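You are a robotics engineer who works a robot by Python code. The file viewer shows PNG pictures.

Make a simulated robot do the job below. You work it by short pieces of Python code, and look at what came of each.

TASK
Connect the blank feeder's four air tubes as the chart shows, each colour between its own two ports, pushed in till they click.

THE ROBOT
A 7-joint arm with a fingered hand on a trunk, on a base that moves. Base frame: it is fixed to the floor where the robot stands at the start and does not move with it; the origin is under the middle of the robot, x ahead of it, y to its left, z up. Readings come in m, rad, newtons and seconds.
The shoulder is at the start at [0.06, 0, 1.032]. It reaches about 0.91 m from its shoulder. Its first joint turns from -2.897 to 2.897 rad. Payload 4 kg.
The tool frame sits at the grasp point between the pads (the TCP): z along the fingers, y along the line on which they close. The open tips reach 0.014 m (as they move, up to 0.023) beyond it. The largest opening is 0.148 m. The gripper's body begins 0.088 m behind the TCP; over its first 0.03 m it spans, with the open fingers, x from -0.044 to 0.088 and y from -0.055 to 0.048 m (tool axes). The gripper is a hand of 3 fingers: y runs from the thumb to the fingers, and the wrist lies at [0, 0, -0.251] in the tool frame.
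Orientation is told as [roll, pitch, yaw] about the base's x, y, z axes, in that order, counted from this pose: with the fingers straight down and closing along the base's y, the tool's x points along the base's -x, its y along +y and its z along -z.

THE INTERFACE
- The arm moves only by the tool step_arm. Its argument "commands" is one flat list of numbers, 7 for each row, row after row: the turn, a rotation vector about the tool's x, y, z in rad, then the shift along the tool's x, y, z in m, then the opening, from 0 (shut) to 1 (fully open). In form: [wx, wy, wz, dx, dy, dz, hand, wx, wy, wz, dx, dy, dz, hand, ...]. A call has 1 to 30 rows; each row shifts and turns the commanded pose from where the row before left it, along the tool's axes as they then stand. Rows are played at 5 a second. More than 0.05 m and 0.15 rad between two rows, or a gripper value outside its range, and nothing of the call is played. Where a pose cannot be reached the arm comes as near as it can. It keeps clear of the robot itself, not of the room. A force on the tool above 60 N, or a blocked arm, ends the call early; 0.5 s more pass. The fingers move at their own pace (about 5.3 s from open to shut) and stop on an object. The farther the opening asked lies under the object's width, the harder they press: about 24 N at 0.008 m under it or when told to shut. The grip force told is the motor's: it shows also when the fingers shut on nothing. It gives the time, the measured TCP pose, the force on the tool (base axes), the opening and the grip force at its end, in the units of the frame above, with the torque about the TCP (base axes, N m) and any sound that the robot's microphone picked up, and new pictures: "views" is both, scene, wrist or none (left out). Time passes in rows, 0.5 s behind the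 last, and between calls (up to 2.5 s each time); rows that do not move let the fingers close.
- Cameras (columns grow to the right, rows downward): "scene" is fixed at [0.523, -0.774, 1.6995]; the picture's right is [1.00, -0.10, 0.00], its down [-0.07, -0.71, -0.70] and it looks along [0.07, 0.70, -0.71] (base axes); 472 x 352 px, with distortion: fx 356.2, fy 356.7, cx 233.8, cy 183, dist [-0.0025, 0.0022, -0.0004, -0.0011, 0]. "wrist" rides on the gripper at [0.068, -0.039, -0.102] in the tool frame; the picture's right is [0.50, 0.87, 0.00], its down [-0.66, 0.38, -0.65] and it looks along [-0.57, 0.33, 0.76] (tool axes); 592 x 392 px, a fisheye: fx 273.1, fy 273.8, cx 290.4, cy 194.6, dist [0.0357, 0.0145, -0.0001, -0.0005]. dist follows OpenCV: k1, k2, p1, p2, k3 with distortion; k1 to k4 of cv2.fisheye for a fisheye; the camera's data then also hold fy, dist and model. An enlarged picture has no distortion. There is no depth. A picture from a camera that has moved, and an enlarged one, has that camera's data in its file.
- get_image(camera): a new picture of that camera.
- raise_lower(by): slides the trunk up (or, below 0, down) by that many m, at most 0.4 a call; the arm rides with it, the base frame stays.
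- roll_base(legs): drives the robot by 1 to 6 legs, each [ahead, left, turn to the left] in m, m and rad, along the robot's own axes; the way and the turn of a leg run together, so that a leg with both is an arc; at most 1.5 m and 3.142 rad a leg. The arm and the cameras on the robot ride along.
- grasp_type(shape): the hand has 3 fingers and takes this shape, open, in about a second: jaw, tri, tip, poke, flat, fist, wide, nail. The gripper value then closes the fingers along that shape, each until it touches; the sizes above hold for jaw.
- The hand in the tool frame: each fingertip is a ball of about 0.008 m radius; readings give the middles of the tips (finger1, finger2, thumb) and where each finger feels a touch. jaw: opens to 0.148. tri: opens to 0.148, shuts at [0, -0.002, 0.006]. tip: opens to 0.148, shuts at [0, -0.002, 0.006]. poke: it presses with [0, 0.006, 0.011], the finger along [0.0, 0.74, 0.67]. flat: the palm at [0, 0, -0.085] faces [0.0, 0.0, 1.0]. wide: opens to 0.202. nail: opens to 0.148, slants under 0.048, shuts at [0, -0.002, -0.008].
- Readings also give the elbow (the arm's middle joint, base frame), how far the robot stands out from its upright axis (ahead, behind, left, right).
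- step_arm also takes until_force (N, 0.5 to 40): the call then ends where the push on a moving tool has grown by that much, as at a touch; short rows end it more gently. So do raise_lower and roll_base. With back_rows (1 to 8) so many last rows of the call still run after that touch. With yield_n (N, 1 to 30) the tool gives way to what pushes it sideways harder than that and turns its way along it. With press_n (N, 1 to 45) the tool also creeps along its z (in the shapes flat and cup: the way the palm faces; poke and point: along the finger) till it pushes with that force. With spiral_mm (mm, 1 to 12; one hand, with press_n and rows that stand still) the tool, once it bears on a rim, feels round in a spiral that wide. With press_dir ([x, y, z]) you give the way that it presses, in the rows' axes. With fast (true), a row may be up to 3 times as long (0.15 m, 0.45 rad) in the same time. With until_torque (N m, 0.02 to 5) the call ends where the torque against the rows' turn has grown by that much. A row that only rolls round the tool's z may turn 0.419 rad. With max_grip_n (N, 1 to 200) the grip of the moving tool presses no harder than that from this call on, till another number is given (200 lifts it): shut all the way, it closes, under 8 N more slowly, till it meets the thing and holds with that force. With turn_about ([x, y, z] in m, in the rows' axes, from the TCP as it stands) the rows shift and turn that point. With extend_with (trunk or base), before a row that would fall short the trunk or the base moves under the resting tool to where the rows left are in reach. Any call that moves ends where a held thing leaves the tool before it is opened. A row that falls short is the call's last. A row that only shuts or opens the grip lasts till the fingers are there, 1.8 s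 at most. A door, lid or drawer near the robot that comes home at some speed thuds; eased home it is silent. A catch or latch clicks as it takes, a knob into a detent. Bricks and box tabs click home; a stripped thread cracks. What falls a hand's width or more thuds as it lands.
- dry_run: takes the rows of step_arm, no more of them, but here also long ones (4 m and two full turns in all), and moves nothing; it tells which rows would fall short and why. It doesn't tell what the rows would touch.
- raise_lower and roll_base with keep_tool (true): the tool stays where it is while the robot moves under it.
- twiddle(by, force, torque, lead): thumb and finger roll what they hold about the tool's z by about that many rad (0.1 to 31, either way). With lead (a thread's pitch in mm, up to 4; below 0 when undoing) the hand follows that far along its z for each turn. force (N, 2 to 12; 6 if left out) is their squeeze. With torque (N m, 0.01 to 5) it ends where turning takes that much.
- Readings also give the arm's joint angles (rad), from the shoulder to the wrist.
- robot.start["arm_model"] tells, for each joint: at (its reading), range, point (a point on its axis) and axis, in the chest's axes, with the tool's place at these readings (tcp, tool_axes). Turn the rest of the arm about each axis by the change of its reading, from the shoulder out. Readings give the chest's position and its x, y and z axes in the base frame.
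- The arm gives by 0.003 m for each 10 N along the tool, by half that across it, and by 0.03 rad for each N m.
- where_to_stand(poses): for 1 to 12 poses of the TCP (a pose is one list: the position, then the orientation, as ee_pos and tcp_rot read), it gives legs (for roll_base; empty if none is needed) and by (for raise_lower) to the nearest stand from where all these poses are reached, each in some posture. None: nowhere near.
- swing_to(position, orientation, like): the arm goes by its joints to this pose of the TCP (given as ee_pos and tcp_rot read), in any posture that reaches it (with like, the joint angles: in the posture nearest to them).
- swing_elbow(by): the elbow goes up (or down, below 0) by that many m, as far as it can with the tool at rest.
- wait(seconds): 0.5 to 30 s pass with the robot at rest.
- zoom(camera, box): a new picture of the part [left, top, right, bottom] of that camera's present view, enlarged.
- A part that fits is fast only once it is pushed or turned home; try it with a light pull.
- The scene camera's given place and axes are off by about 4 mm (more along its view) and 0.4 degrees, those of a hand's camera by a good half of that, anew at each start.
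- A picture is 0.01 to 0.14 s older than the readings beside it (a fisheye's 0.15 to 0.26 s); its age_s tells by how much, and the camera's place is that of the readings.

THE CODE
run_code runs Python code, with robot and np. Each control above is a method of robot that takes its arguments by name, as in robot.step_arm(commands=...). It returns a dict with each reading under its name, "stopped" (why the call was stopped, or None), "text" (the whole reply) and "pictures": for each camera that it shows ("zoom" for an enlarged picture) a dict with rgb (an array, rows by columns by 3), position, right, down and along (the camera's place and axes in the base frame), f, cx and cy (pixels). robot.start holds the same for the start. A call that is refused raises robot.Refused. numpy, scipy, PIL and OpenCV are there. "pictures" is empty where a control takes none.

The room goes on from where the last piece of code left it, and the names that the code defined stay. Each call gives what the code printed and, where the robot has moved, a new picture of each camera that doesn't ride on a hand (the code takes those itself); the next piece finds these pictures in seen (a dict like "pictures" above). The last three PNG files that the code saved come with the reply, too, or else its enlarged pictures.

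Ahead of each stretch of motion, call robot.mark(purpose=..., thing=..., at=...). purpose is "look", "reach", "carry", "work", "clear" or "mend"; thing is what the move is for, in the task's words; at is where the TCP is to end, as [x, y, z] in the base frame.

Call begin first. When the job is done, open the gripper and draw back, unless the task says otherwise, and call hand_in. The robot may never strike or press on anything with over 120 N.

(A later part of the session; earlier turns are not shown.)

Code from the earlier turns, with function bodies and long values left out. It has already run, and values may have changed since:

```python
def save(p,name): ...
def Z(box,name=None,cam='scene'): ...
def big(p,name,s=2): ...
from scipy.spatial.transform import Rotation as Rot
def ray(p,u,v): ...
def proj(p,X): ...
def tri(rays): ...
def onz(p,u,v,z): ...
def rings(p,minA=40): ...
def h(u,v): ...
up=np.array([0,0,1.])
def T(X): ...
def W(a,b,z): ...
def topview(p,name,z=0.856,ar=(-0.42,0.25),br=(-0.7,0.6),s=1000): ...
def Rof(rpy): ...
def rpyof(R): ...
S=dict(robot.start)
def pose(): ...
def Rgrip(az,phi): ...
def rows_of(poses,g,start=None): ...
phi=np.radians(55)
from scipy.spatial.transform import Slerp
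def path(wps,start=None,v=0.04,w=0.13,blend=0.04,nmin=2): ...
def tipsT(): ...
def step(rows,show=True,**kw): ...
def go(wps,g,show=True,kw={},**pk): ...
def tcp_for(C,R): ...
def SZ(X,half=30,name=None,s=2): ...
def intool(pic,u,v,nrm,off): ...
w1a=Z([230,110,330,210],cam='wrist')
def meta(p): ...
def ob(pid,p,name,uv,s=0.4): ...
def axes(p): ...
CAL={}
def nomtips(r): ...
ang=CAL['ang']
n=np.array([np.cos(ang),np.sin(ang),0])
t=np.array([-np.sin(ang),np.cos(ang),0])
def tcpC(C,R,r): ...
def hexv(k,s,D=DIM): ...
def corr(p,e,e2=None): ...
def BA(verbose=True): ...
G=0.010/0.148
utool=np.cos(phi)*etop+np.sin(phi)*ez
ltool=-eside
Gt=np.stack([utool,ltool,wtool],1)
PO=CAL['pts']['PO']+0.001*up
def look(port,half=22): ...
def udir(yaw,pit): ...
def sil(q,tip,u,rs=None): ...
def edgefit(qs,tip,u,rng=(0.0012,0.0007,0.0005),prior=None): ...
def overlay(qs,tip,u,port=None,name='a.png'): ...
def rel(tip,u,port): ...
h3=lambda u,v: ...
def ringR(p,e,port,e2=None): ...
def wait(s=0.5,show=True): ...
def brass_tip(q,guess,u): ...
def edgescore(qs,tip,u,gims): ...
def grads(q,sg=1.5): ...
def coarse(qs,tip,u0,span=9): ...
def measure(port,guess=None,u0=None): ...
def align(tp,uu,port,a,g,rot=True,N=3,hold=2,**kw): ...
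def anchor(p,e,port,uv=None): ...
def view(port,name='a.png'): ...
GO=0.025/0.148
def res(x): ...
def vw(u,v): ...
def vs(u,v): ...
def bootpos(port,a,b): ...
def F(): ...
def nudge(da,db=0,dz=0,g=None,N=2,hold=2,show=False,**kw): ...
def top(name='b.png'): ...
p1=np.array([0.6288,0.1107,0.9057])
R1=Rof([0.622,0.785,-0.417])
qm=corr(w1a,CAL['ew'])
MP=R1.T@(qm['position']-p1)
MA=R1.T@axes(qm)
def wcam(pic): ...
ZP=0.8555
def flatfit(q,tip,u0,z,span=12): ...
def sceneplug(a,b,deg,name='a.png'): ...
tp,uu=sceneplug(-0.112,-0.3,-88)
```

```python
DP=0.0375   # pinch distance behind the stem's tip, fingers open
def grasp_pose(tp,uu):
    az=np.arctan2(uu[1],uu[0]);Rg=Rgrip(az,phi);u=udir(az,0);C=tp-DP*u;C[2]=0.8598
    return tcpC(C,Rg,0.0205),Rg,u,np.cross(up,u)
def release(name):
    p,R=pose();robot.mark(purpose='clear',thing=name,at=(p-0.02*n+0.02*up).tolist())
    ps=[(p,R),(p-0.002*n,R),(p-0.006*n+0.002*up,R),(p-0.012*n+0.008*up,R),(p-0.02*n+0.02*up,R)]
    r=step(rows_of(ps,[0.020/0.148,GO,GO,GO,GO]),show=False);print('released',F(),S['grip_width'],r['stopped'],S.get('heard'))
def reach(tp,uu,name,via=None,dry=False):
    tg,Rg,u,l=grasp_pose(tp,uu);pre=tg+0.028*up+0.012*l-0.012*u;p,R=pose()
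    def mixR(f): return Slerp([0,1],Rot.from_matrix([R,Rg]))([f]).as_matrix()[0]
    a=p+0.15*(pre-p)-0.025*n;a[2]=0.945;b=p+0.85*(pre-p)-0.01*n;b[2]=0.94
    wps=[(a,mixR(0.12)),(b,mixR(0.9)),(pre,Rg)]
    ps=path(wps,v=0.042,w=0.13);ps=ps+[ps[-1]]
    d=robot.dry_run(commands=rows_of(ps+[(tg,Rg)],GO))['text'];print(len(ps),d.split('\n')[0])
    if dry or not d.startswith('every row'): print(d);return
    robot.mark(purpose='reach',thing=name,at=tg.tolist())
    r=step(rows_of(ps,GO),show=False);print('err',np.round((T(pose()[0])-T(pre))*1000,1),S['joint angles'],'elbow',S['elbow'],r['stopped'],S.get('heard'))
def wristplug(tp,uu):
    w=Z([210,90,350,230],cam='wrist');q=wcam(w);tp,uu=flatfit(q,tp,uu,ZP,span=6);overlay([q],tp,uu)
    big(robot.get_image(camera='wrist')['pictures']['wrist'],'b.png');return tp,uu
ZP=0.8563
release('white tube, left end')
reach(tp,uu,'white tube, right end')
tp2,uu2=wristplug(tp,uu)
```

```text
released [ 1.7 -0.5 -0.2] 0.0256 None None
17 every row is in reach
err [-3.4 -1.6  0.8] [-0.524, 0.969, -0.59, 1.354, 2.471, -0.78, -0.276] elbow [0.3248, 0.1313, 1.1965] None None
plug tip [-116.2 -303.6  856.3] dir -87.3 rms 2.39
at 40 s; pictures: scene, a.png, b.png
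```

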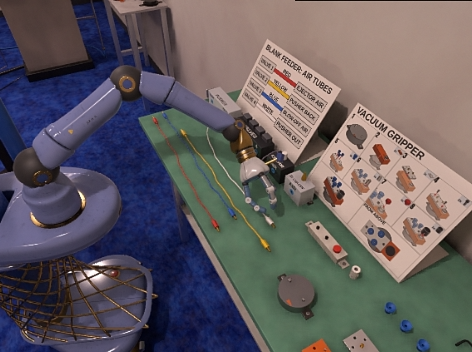

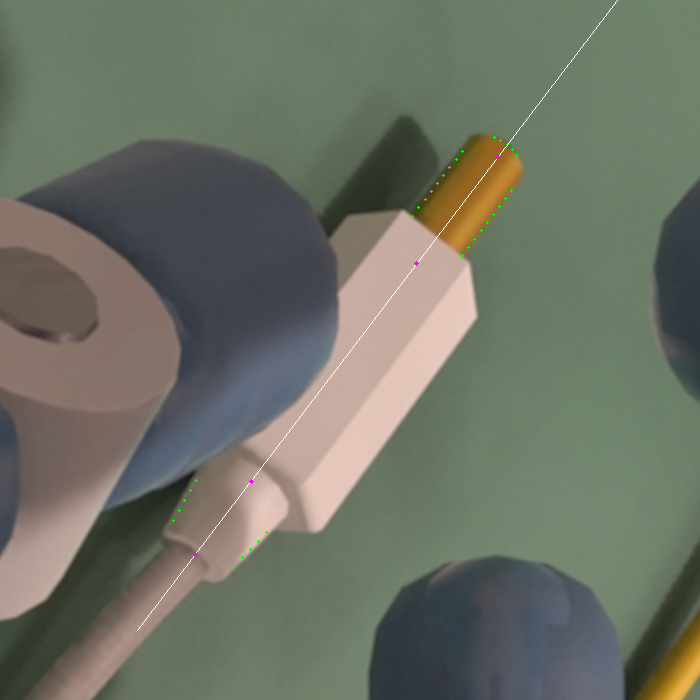

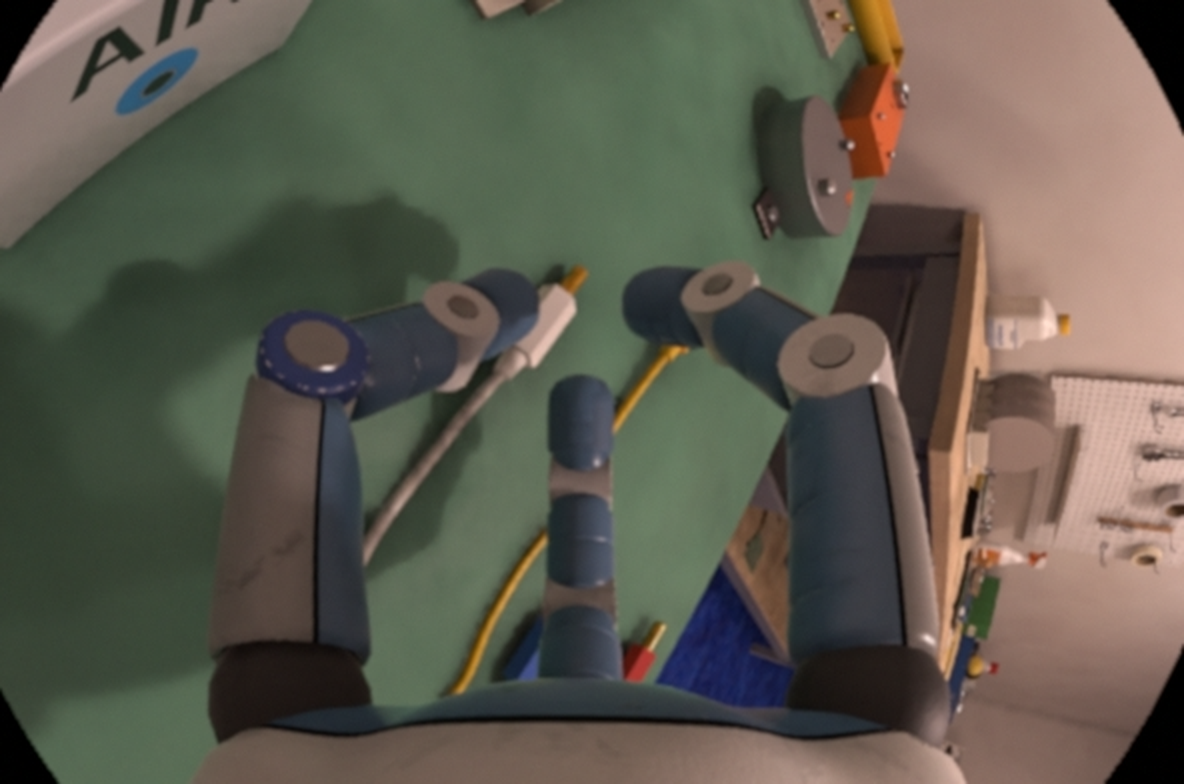

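```python
def descend(tp,uu,name):
    tg,Rg,u,l=grasp_pose(tp,uu);p,R=pose()
    robot.mark(purpose='reach',thing=name,at=tg.tolist())
    ps=path([(tg+0.014*up,Rg),(tg-0.003*up,Rg)],v=0.005,blend=0.005)
    r=step(rows_of(ps,GO),show=False,until_force=2.5)
    print('down',np.round((T(pose()[0])-T(tg))*1000,1),F(),r['stopped'],S.get('touch'))
def inhand(name='a.png',z=None):
    w=Z([220,100,360,240],cam='wrist');q=wcam(w);p,R=pose()
    g=p+R@Gt@np.array([0.036,0,-0.0145]);uv=brass_tip(q,g,R@utool);X=onz(q,*uv,g[2] if z is None else z)
    print('tip in grip frame',np.round(Gt.T@R.T@(X-p)*1000,1));big(w,name,1);return X
descend(tp2+0.0007*n+0.0007*t,uu2,'white tube, right end')
X=inhand()
```

```text
down [ 1.7 -1.5 -0.6] [0.1 1.6 2.5] stopped in row 10: the force on the tool changed by as much as was asked; the commanded pose now lies on the row's line, as far along as the tool got [None, None, [-0.005, -0.0209, 0.0152]]
tip in grip frame [ 35.5  -1.7 -14.5]
at 42 s; pictures: scene, a.png
```

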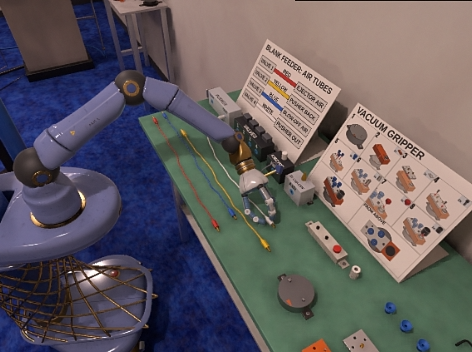

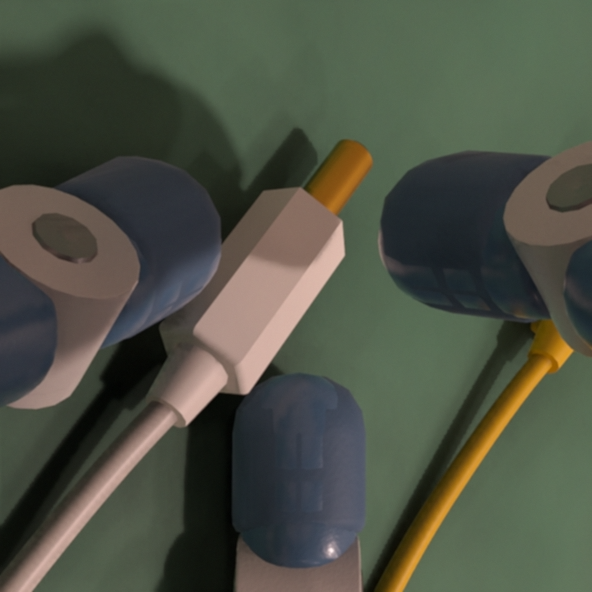

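```python
def pinch(X):
    p,R=pose();e=Gt.T@R.T@(X-p);d=R@Gt@np.array([np.clip(e[0]-0.0365,-.003,.003),np.clip(e[1],-.003,.003)*0.8,0])
    f=max(0,S['wrist_force'][2]);dz=0.0035-min(f,4)/2200
    ps=[(p+d*0.7-0.3*dz*up,R),(p+d-0.8*dz*up,R),(p+d-dz*up,R),(p+d-dz*up,R)]
    r=step(rows_of(ps,G),show=False);print('pinch',S['grip_width'],S['finger_force'],F(),[np.round(Gt.T@x*1000,1) for x in tipsT()],S.get('touch'))
    return S['grip_width']>0.0115 and S['finger_force']>3
tipt=Gt@np.array([0.0355,-0.001,-0.0145])
PORT={k:v+0.001*up for k,v in CAL['pts'].items() if k[1]!='_'}
def carry(port,vias,name,off=(0,0,0)):
    p,R=pose();Ri=Rgrip(ang,phi+0.02);pre=port-0.012*n-Ri@tipt+off[0]*n+off[1]*t+off[2]*up
    wps=[(p+0.02*up,R)]+[(W(a,b,z),Rgrip(ang+np.radians(d),phi)) for a,b,z,d in vias]+[(pre,Ri)]
    ps=path(wps,v=0.03,w=0.11);ps+=[ps[-1]]*2
    d=robot.dry_run(commands=rows_of(ps,G))['text'];print(len(ps),d.split('\n')[0])
    assert d.startswith('every row'),d
    robot.mark(purpose='carry',thing=name,at=pre.tolist())
    r=step(rows_of(ps,G),show=False);print('carried',np.round((T(pose()[0])-T(pre))*1000,1),S['grip_width'],S['finger_force'],F(),S['joint angles'],r['stopped'],S.get('heard'))
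ok=pinch(X);inhand('c.png')
if ok:
    carry(PORT['V4'],[(-0.12,-0.21,0.945,-68),(-0.10,-0.04,0.935,-10)],'white tube, right end')
    top()
    tp,uu,M_=measure(PORT['V4'])
```

```text
pinch 0.0135 12.4 [-0.3  0.7  3.3] [array([2.8, 0.4, 2.4]), array([  2.1, -11.9,  -3.8]), array([-0.1,  9.7, -6.5])] [None, [-0.0087, 0.0046, 0.0082], [-0.0025, -0.0063, 0.0063]]
tip in grip frame [ 37.4  -3.  -14.5]
20 every row is in reach
carried [ -68.7 -244.6   20.1] 0.0089 0.1 [ 0.6 -0.7 -0.5] [-0.595, 0.855, -0.634, 1.574, 2.323, -0.593, -0.22] stopped in row 4: the held thing left the tool; the commanded pose is now the measured one None
Traceback (most recent call last):
  File "code43", line 22, in <module>
    tp,uu,M_=measure(PORT['V4'])
             ~~~~~~~^^^^^^^^^^^^
  File "code24", line 19, in measure
    qw,e1=anchor(wi,CAL['ew'],port);qs_,e2=anchor(si,CAL['es'],port)
          ~~~~~~^^^^^^^^^^^^^^^^^^^
  File "code26", line 16, in anchor
    vv,u_=np.nonzero(l==best[1]);hull=cv2.convexHull(np.stack([u_,vv],1).astype('i4'))[:,0].astype(float)
                        ~~~~^^^
TypeError: 'NoneType' object is not subscriptable
at 45 s; pictures: scene, c.png, b.png
```

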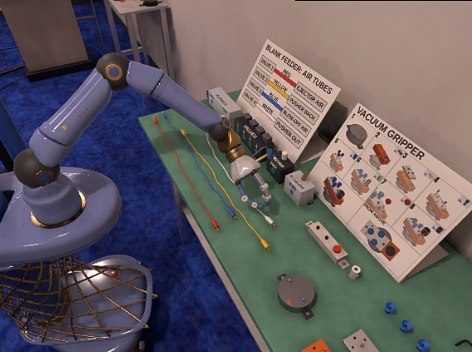

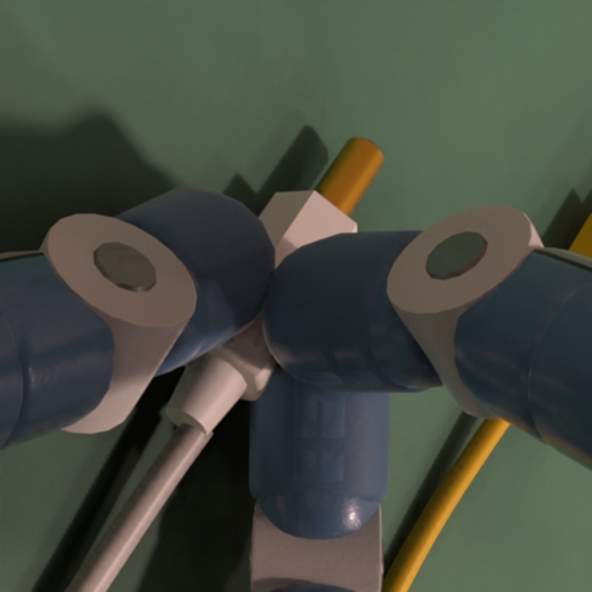

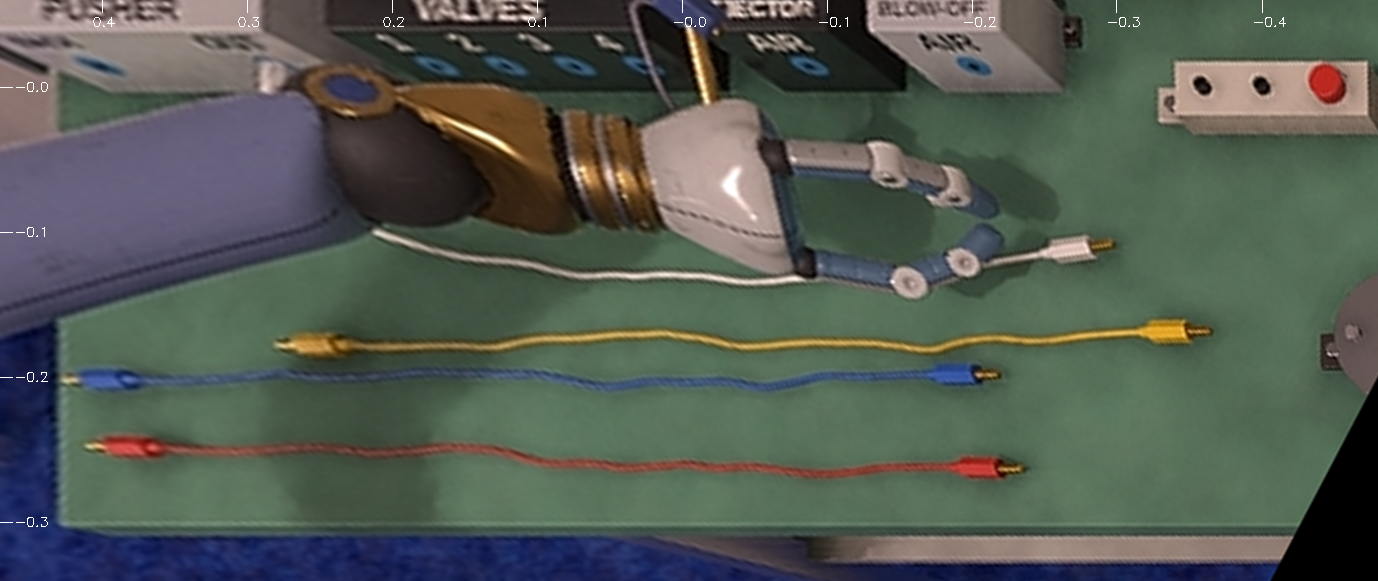

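```python
tp,uu=sceneplug(-0.108,-0.297,-83,'c.png')
tpa=tp-0.0042*n-0.0028*t
tg,Rg,u,l=grasp_pose(tpa,uu);pre=tg+0.022*up+0.008*l-0.006*u
robot.mark(purpose='mend',thing='white tube, right end',at=tg.tolist())
ps=path([(pre,Rg)],v=0.02);step(rows_of(ps+[ps[-1]]*2,GO),show=False)
tp2,uu2=wristplug(tpa,uu)
```

```text
plug tip [-108.7 -298.1  855.1] dir -81.9 rms 1.3
plug tip [-112.1 -300.1  856.3] dir -82.2 rms 1.75
at 46 s; pictures: scene, c.png, a.png, b.png
```

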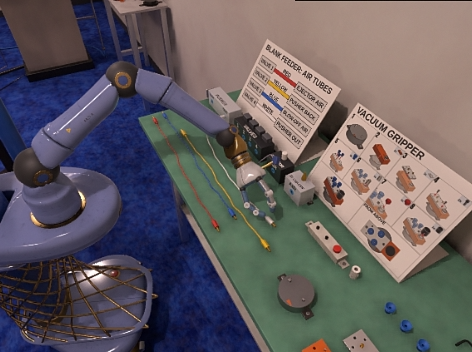

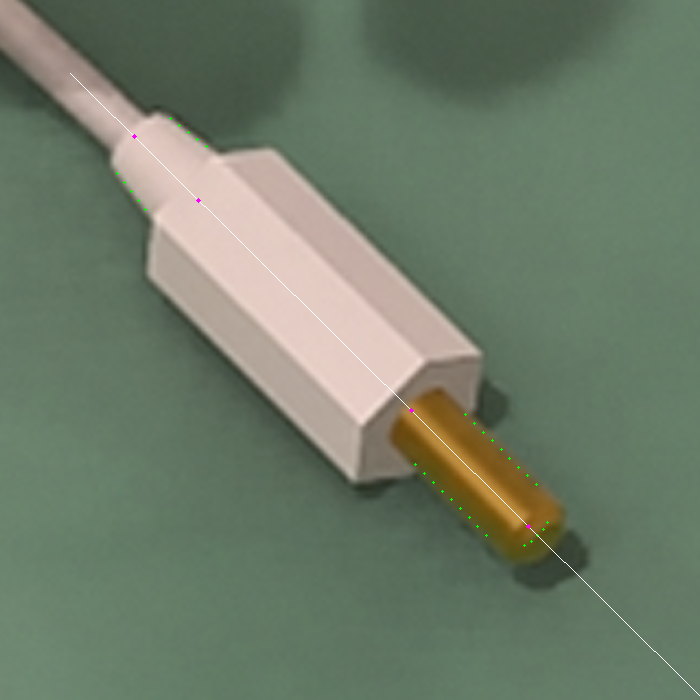

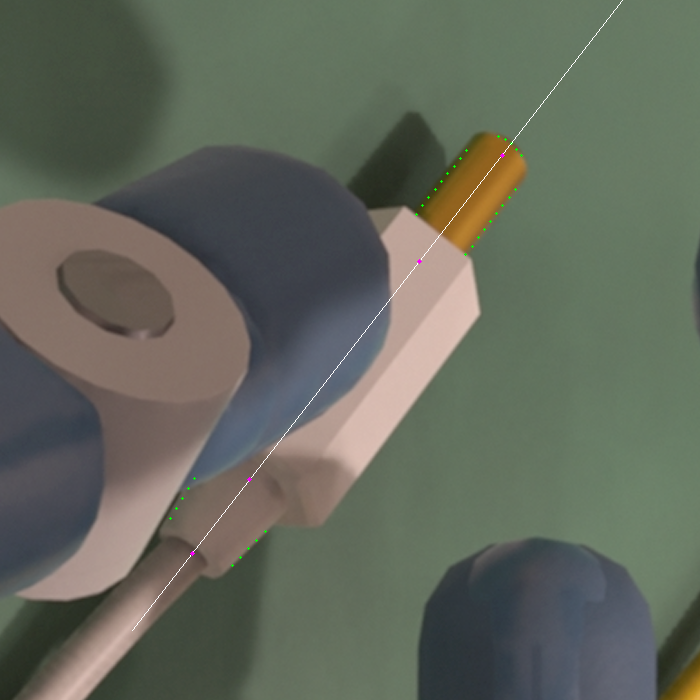

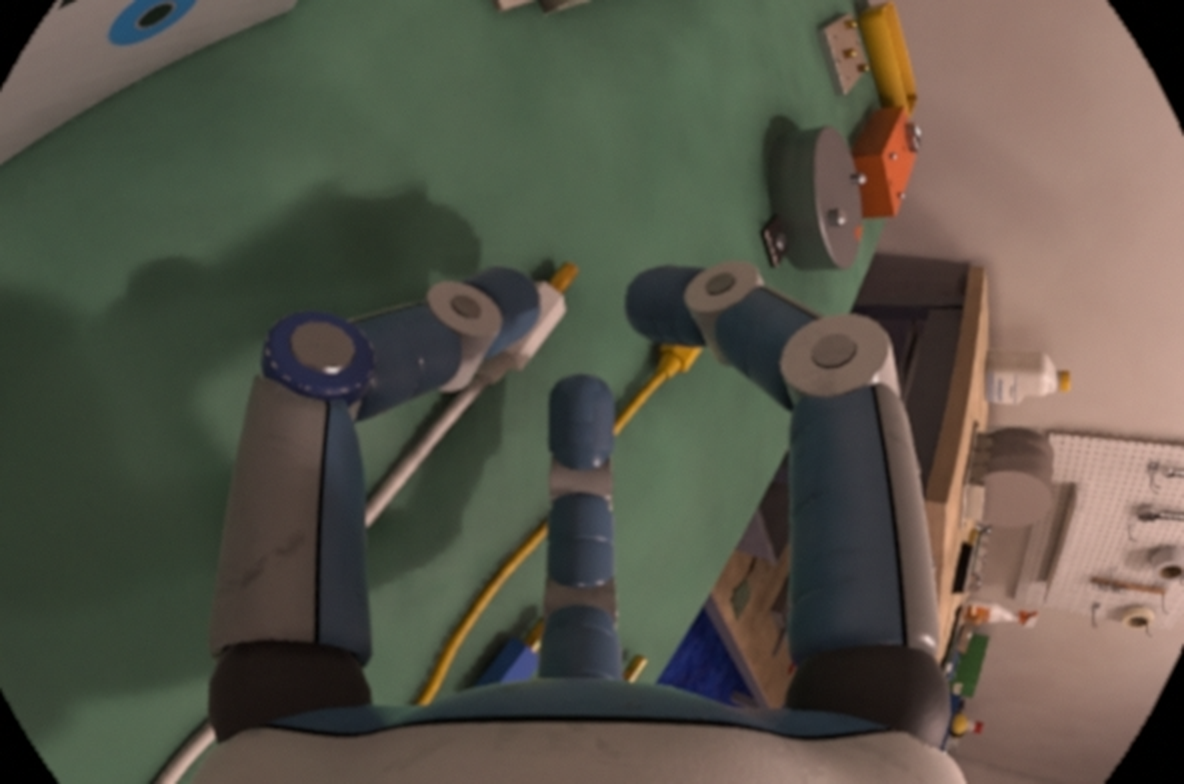

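```python
def descend(tp,uu,name,purpose='reach',dz=0.003):
    tg,Rg,u,l=grasp_pose(tp,uu);p,R=pose()
    robot.mark(purpose=purpose,thing=name,at=tg.tolist())
    ps=path([(tg+0.014*up,Rg),(tg-dz*up,Rg)],v=0.007,blend=0.005);ps+=[ps[-1]]*2
    r=step(rows_of(ps,GO),show=False)
    print('down',np.round((T(pose()[0])-T(tg))*1000,1),F(),r['stopped']);tips()
def tips():
    print('tips',[np.round(Gt.T@x*1000,1) for x in tipsT()],'\ntouch',[None if x is None else np.round(Gt.T@np.array(x)*1000,1) for x in (S.get('touch') or [])],S['grip_width'],S['finger_force'])
descend(tp2,uu2,'white tube, right end','mend')
X=inhand()
SZ(pose()[0],16,'b.png',3);
```

```text
down [ 2.3  0.3 -1.3] [ 0.8 -0.2  4.4] None
tips [array([17.4,  0.1, 13.7]), array([ -0.7, -16.9, -11.7]), array([ -1.3,  16.2, -10.6])] 
touch [None, array([ -0.1, -19.5, -19.5]), array([  3.6,  14.6, -19.9])] 0.0255 0.1
tip in grip frame [ 36.9  -2.5 -14.5]
at 49 s; pictures: scene, a.png, b.png
```

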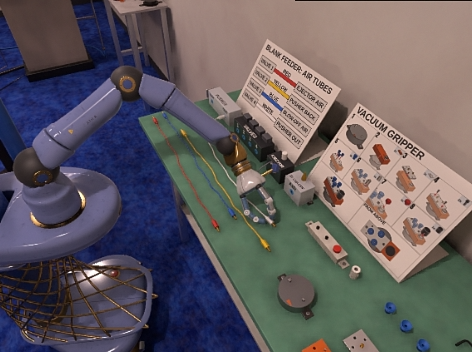

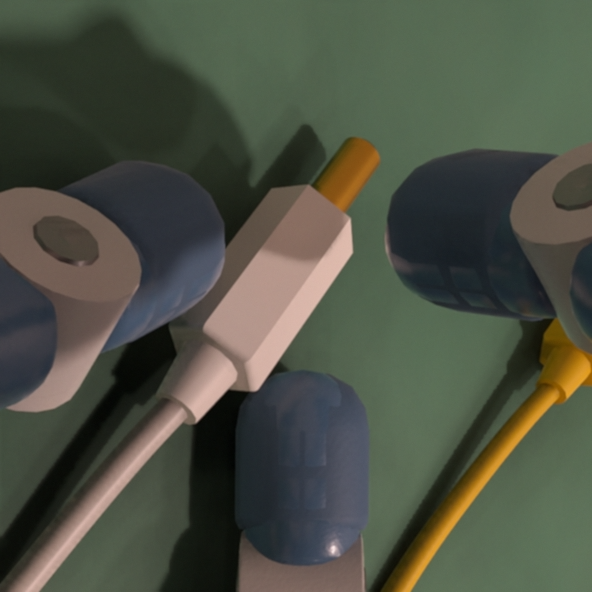

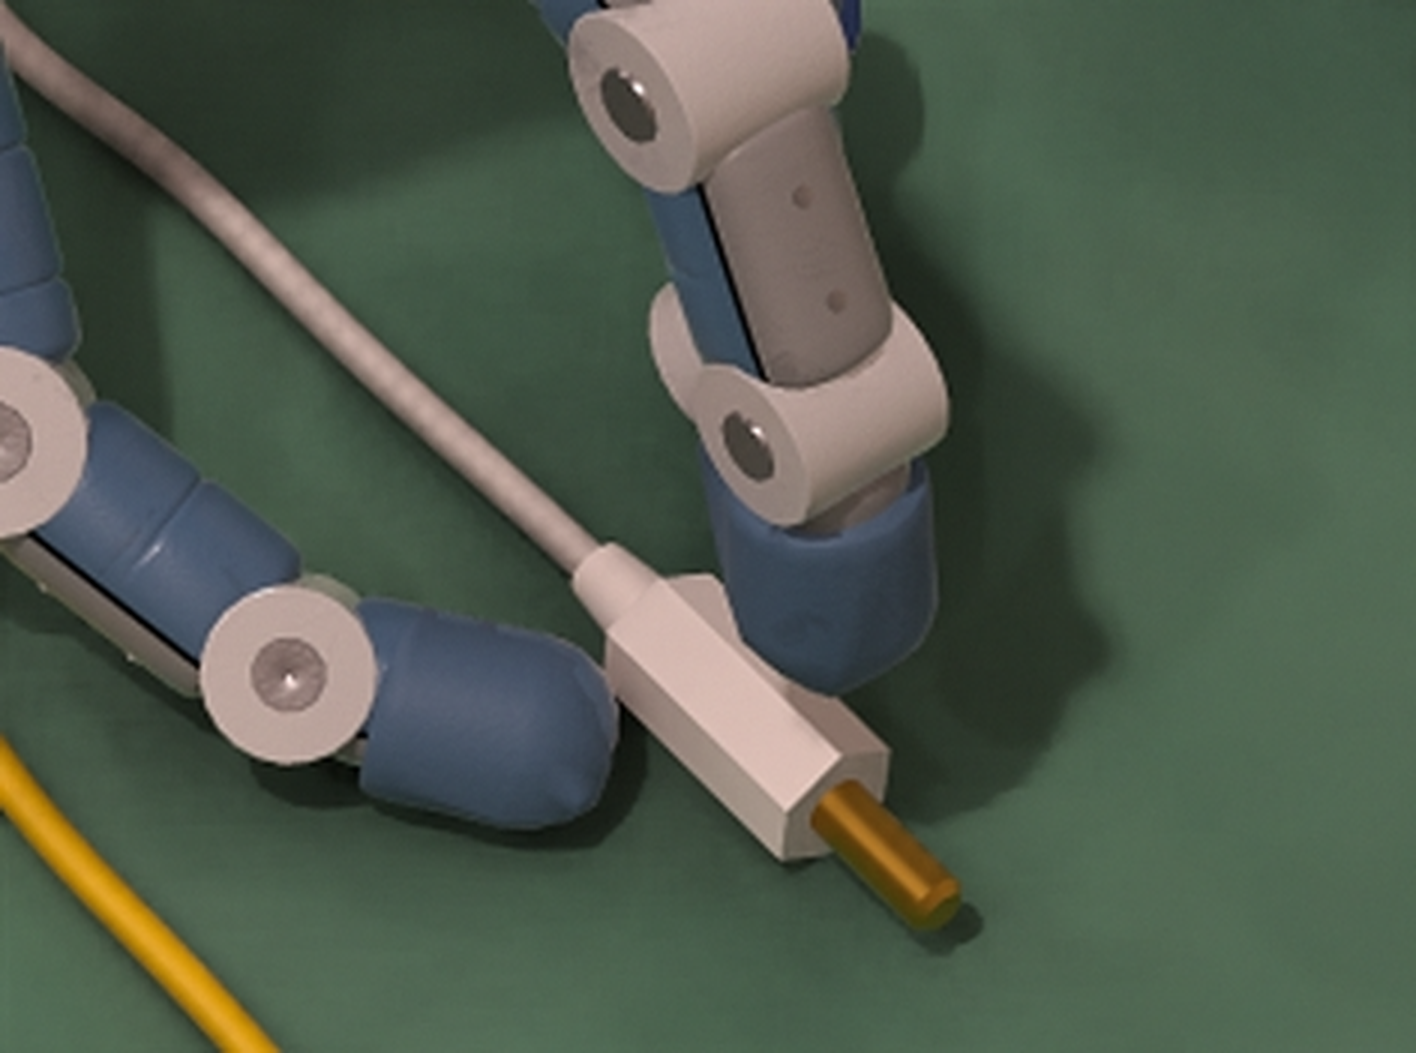

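```python
p,R=pose();l_=R@ltool
ps=[(p-0.0015*l_-0.001*up,R),(p-0.0015*l_-0.002*up,R),(p-0.0015*l_-0.003*up,R)]+[(p-0.0015*l_-0.0035*up,R)]*3
r=step(rows_of(ps,np.array([0.025,0.021,0.017,0.013,0.013,0.013])/0.148),show=False);print(F(),T(pose()[0])-T(p));tips()
X=inhand()
SZ(pose()[0],16,'b.png',3);
```

```text
[0.1 0.2 7.2] [-0.0034  0.0009 -0.0038]
tips [array([1.3, 0.4, 4.7]), array([  1. , -11.7,  -3.6]), array([-1.5, 10.3, -7. ])] 
touch [array([ 5.4, -0.7, -3.5]), array([ 4.3, -7.3, -7.6]), array([-0.5,  5.5, -8. ])] 0.0189 17.5
tip in grip frame [ 39.5  -1.5 -14.5]
at 50 s; pictures: scene, a.png, b.png
```

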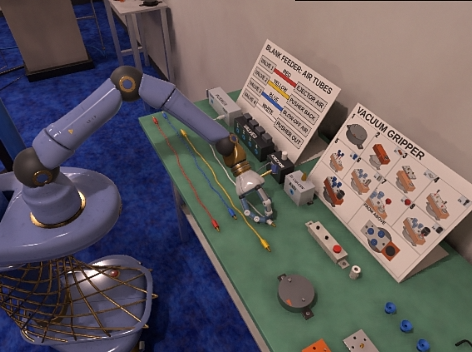

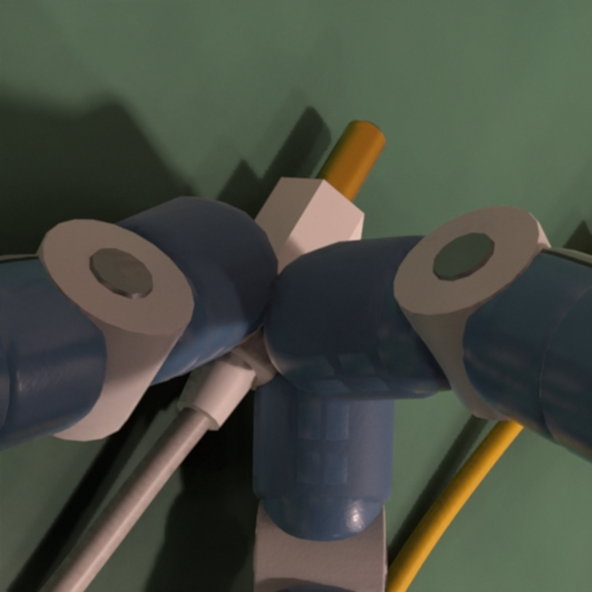

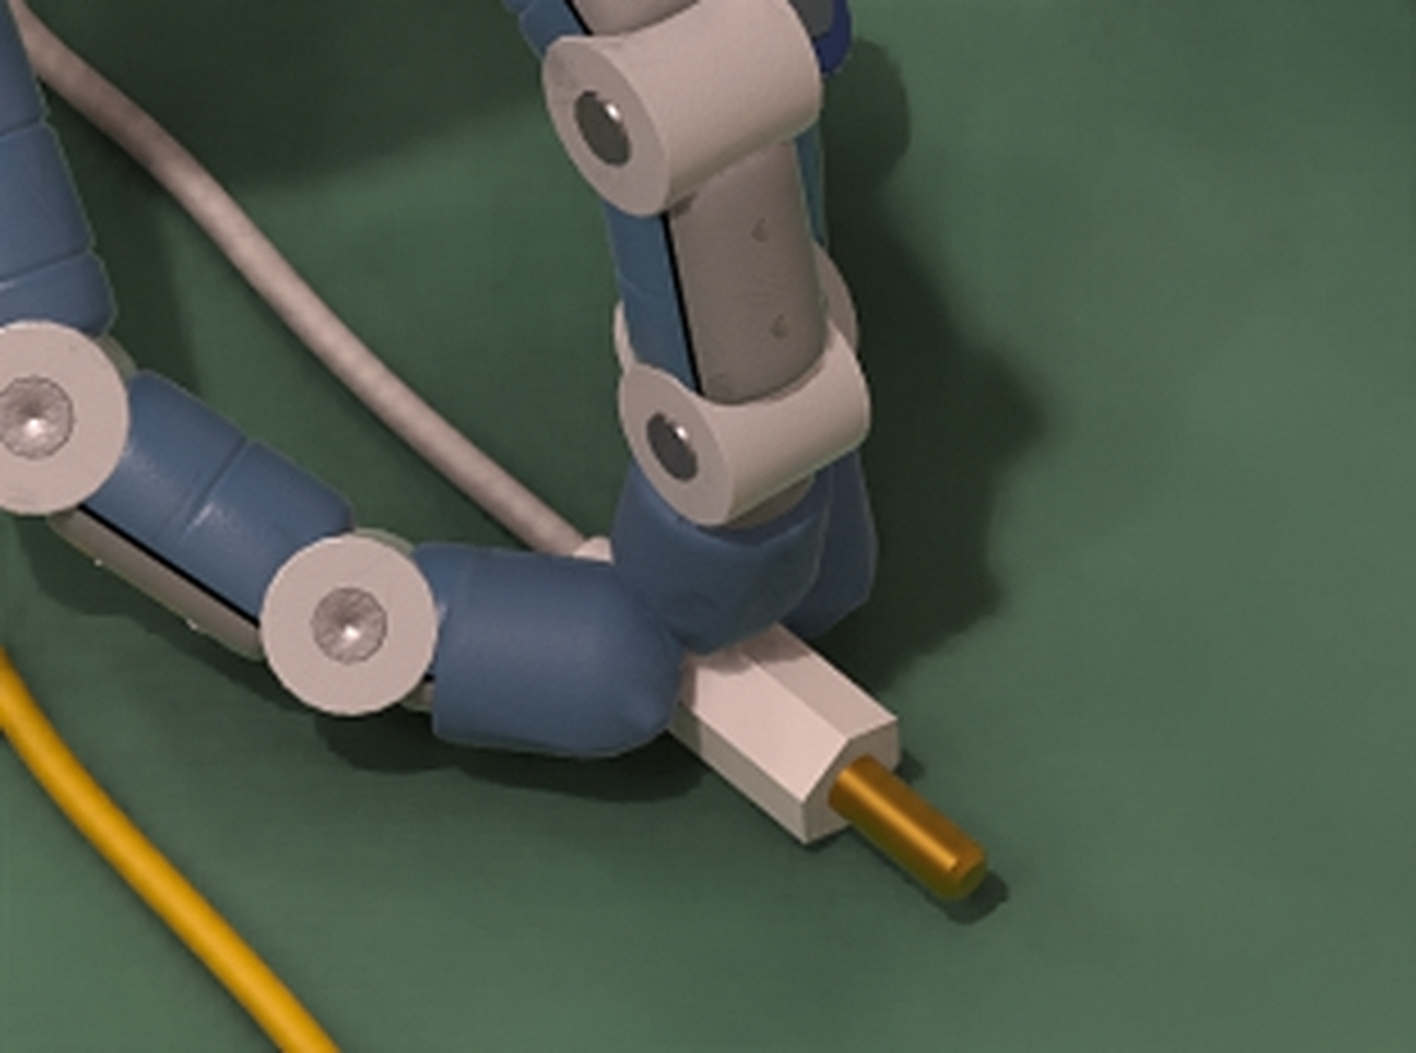

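```python
p,R=pose();u_=R@utool
r=step(rows_of([(p+0.0015*up+0.001*u_,R)]*4,0.023/0.148),show=False);print(F());tips()
p,R=pose()
r=step(rows_of([(p,R)]*4,G),show=False,max_grip_n=4);print(F(),T(pose()[0])-T(p),S['t']);tips()
X=inhand()
SZ(pose()[0],16,'b.png',3);
```

```text
[-1.1 -0.   5.8]
tips [array([16.1,  0.5, 12.9]), array([  0.1, -16.8, -11.5]), array([-1.1, 14.7, -9.6])] 
touch [None, array([  0.2, -20.5, -18.8]), array([  3.8,  12.9, -19.9])] 0.0231 0.1
[0.6 0.3 4.8] [ 0.0027  0.0006 -0.0029] 53.0
tips [array([ 8.1, -0.9,  6. ]), array([  1.3, -13.6,  -8.1]), array([ 0.8, 11.9, -9.3])] 
touch [None, array([ 0.8, -7.8, -9.7]), array([  3.2,   7.9, -12.8])] 0.0146 4.7
tip in grip frame [ 39.3  -4.5 -14.5]
at 53 s; pictures: scene, a.png, b.png
```

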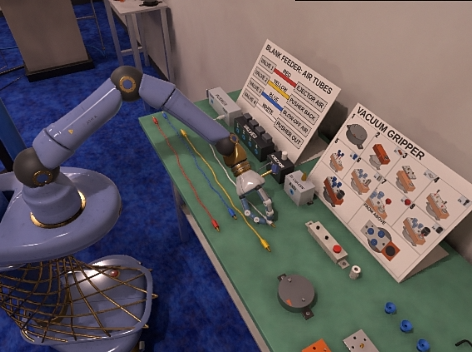

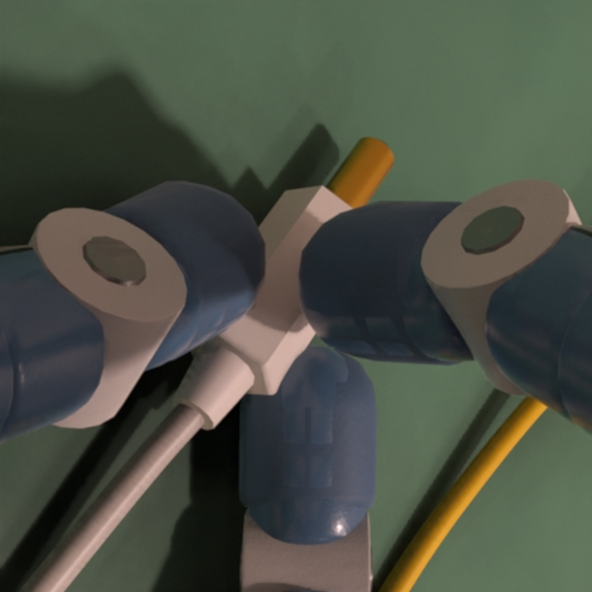

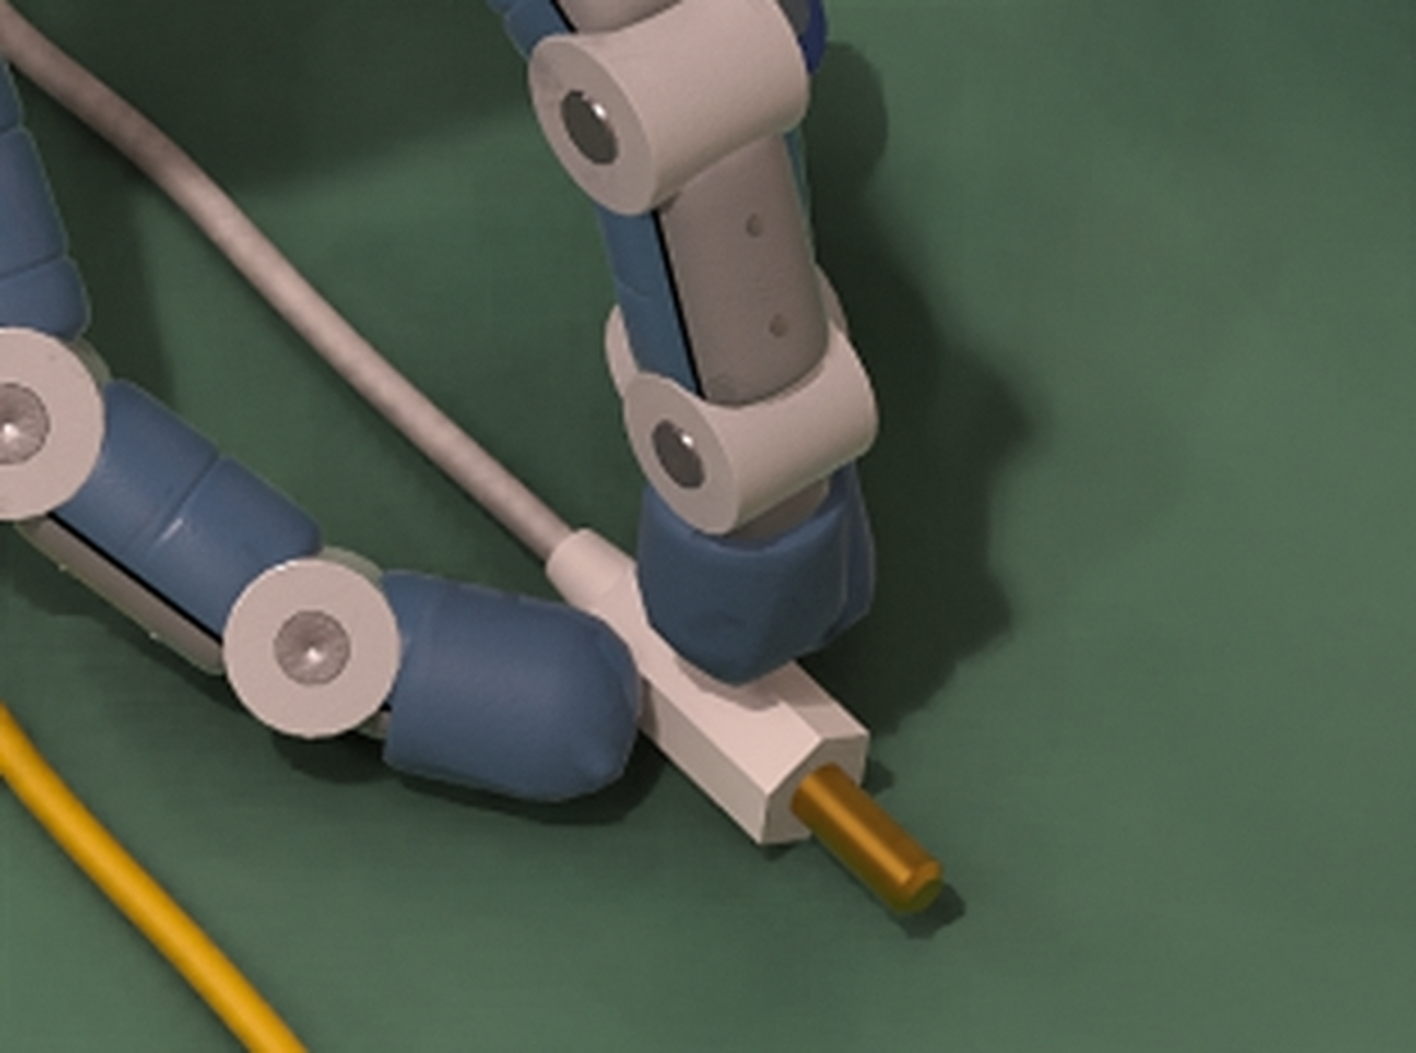

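```python
p,R=pose()
robot.mark(purpose='carry',thing='white tube, right end',at=(PORT['V4']-0.047*n+0.012*up).tolist())
r=step(rows_of([(p+0.004*up,R),(p+0.012*up,R),(p+0.022*up+0.003*t,R)],G),show=False);print(F(),r['stopped']);tips()
X=inhand()
SZ(pose()[0],16,'b.png',3);
```

```text
[0.5 0.5 0. ] None
tips [array([ 9. , -0.7,  6.3]), array([  0.5, -13.7,  -9.3]), array([ 0.8, 11.9, -9.3])] 
touch [None, array([  0.4,  -7.1, -10.8]), array([  0.1,   5.5, -10.3])] 0.0139 3.1
tip in grip frame [ 38.8  -3.4 -14.5]
at 54 s; pictures: scene, a.png, b.png
```

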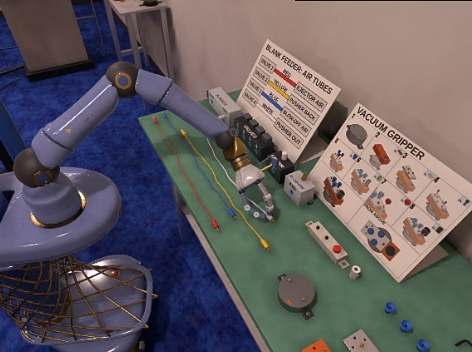

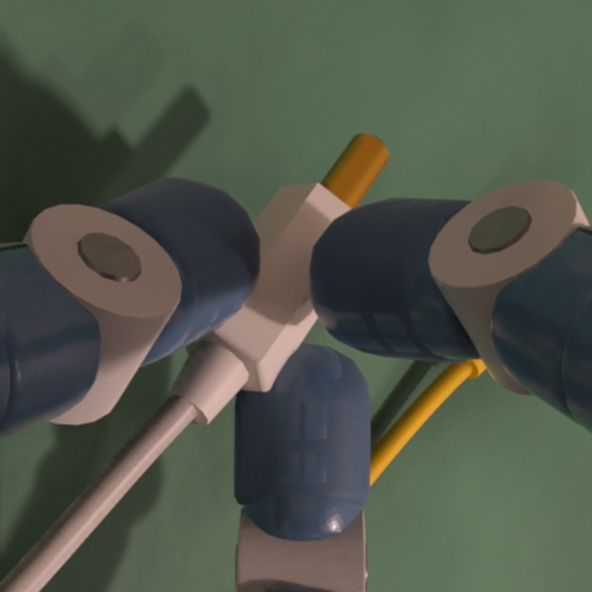

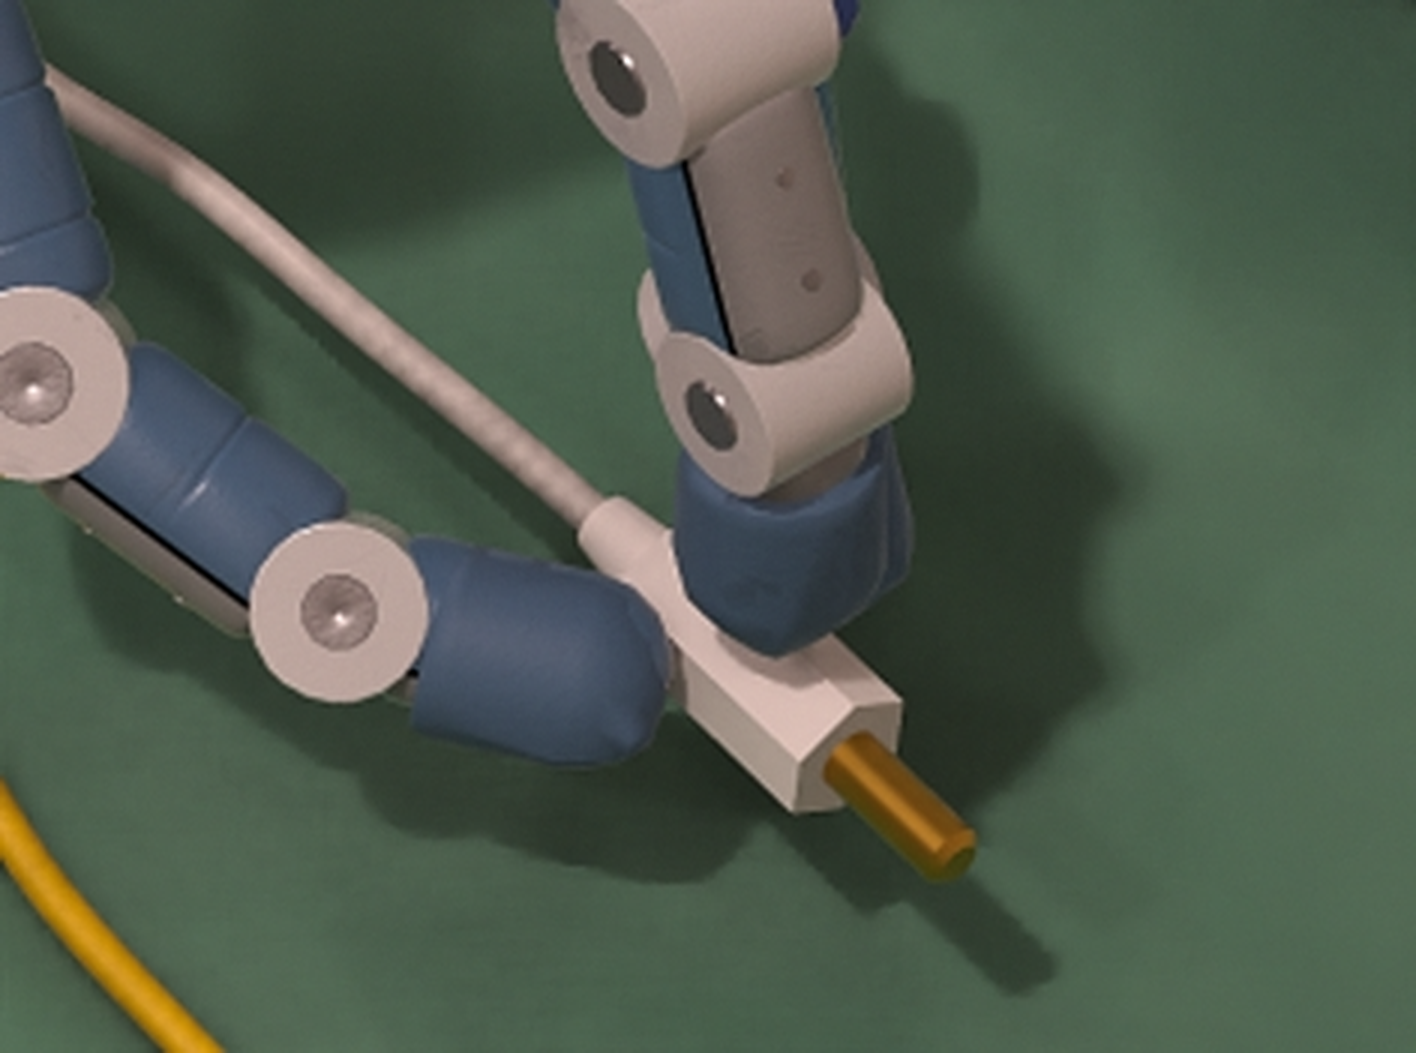

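```python
tipt=Gt@np.array([0.036,-0.001,-0.012])
def carry(port,vias,name,off=(0,0,0),lift=0.02,grip=5):
    p,R=pose();Ri=Rgrip(ang,phi+0.01);pre=port-0.012*n-Ri@tipt+off[0]*n+off[1]*t+off[2]*up
    wps=([(p+lift*up,R)] if lift else [])+[(W(a,b,z),Rgrip(ang+np.radians(d),phi)) for a,b,z,d in vias]+[(pre,Ri)]
    ps=path(wps,v=0.028,w=0.11);ps+=[ps[-1]]*2
    d=robot.dry_run(commands=rows_of(ps,G))['text'];print(len(ps),d.split('\n')[0])
    assert d.startswith('every row'),d
    robot.mark(purpose='carry',thing=name,at=pre.tolist())
    r=step(rows_of(ps,G),show=False,max_grip_n=grip);print('carried',np.round((T(pose()[0])-T(pre))*1000,1),F(),S['joint angles'],r['stopped'],S.get('heard'));tips()
    return r['stopped'] is None
if carry(PORT['V4'],[(-0.12,-0.21,0.94,-66),(-0.10,-0.04,0.93,-10)],'white tube, right end',lift=0):
    top()
    tp,uu,M_=measure(PORT['V4'])
```

```text
19 every row is in reach
carried [ 1.5 -0.7  1.9] [ 0.7 -0.2 -0.4] [-1.155, 1.204, -1.318, 2.016, 2.407, 1.026, -0.62] None None
tips [array([ 8. , -0.2,  5.4]), array([  0.5, -13.7,  -9.3]), array([ 1.2, 11.6, -9. ])] 
touch [None, array([  0.3,  -8.9, -10. ]), array([ 1.4,  6. , -9.5])] 0.013 2.9
anchor [ 2.1  3.6 -0.2] 0.72 gap 0.13
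tip-port mm a,b,z [-8.91  2.33  0.67] yaw,pitch deg [2.05 0.53]
tip-port mm a,b,z [-8.72  2.27  0.34] yaw,pitch deg [ 1.2  -0.38]
rms 2.33 in grip frame [ 0.0356 -0.0016 -0.0134] [ 0.9996  0.0243 -0.016 ]
at 58 s; pictures: scene, b.png, a.png
```

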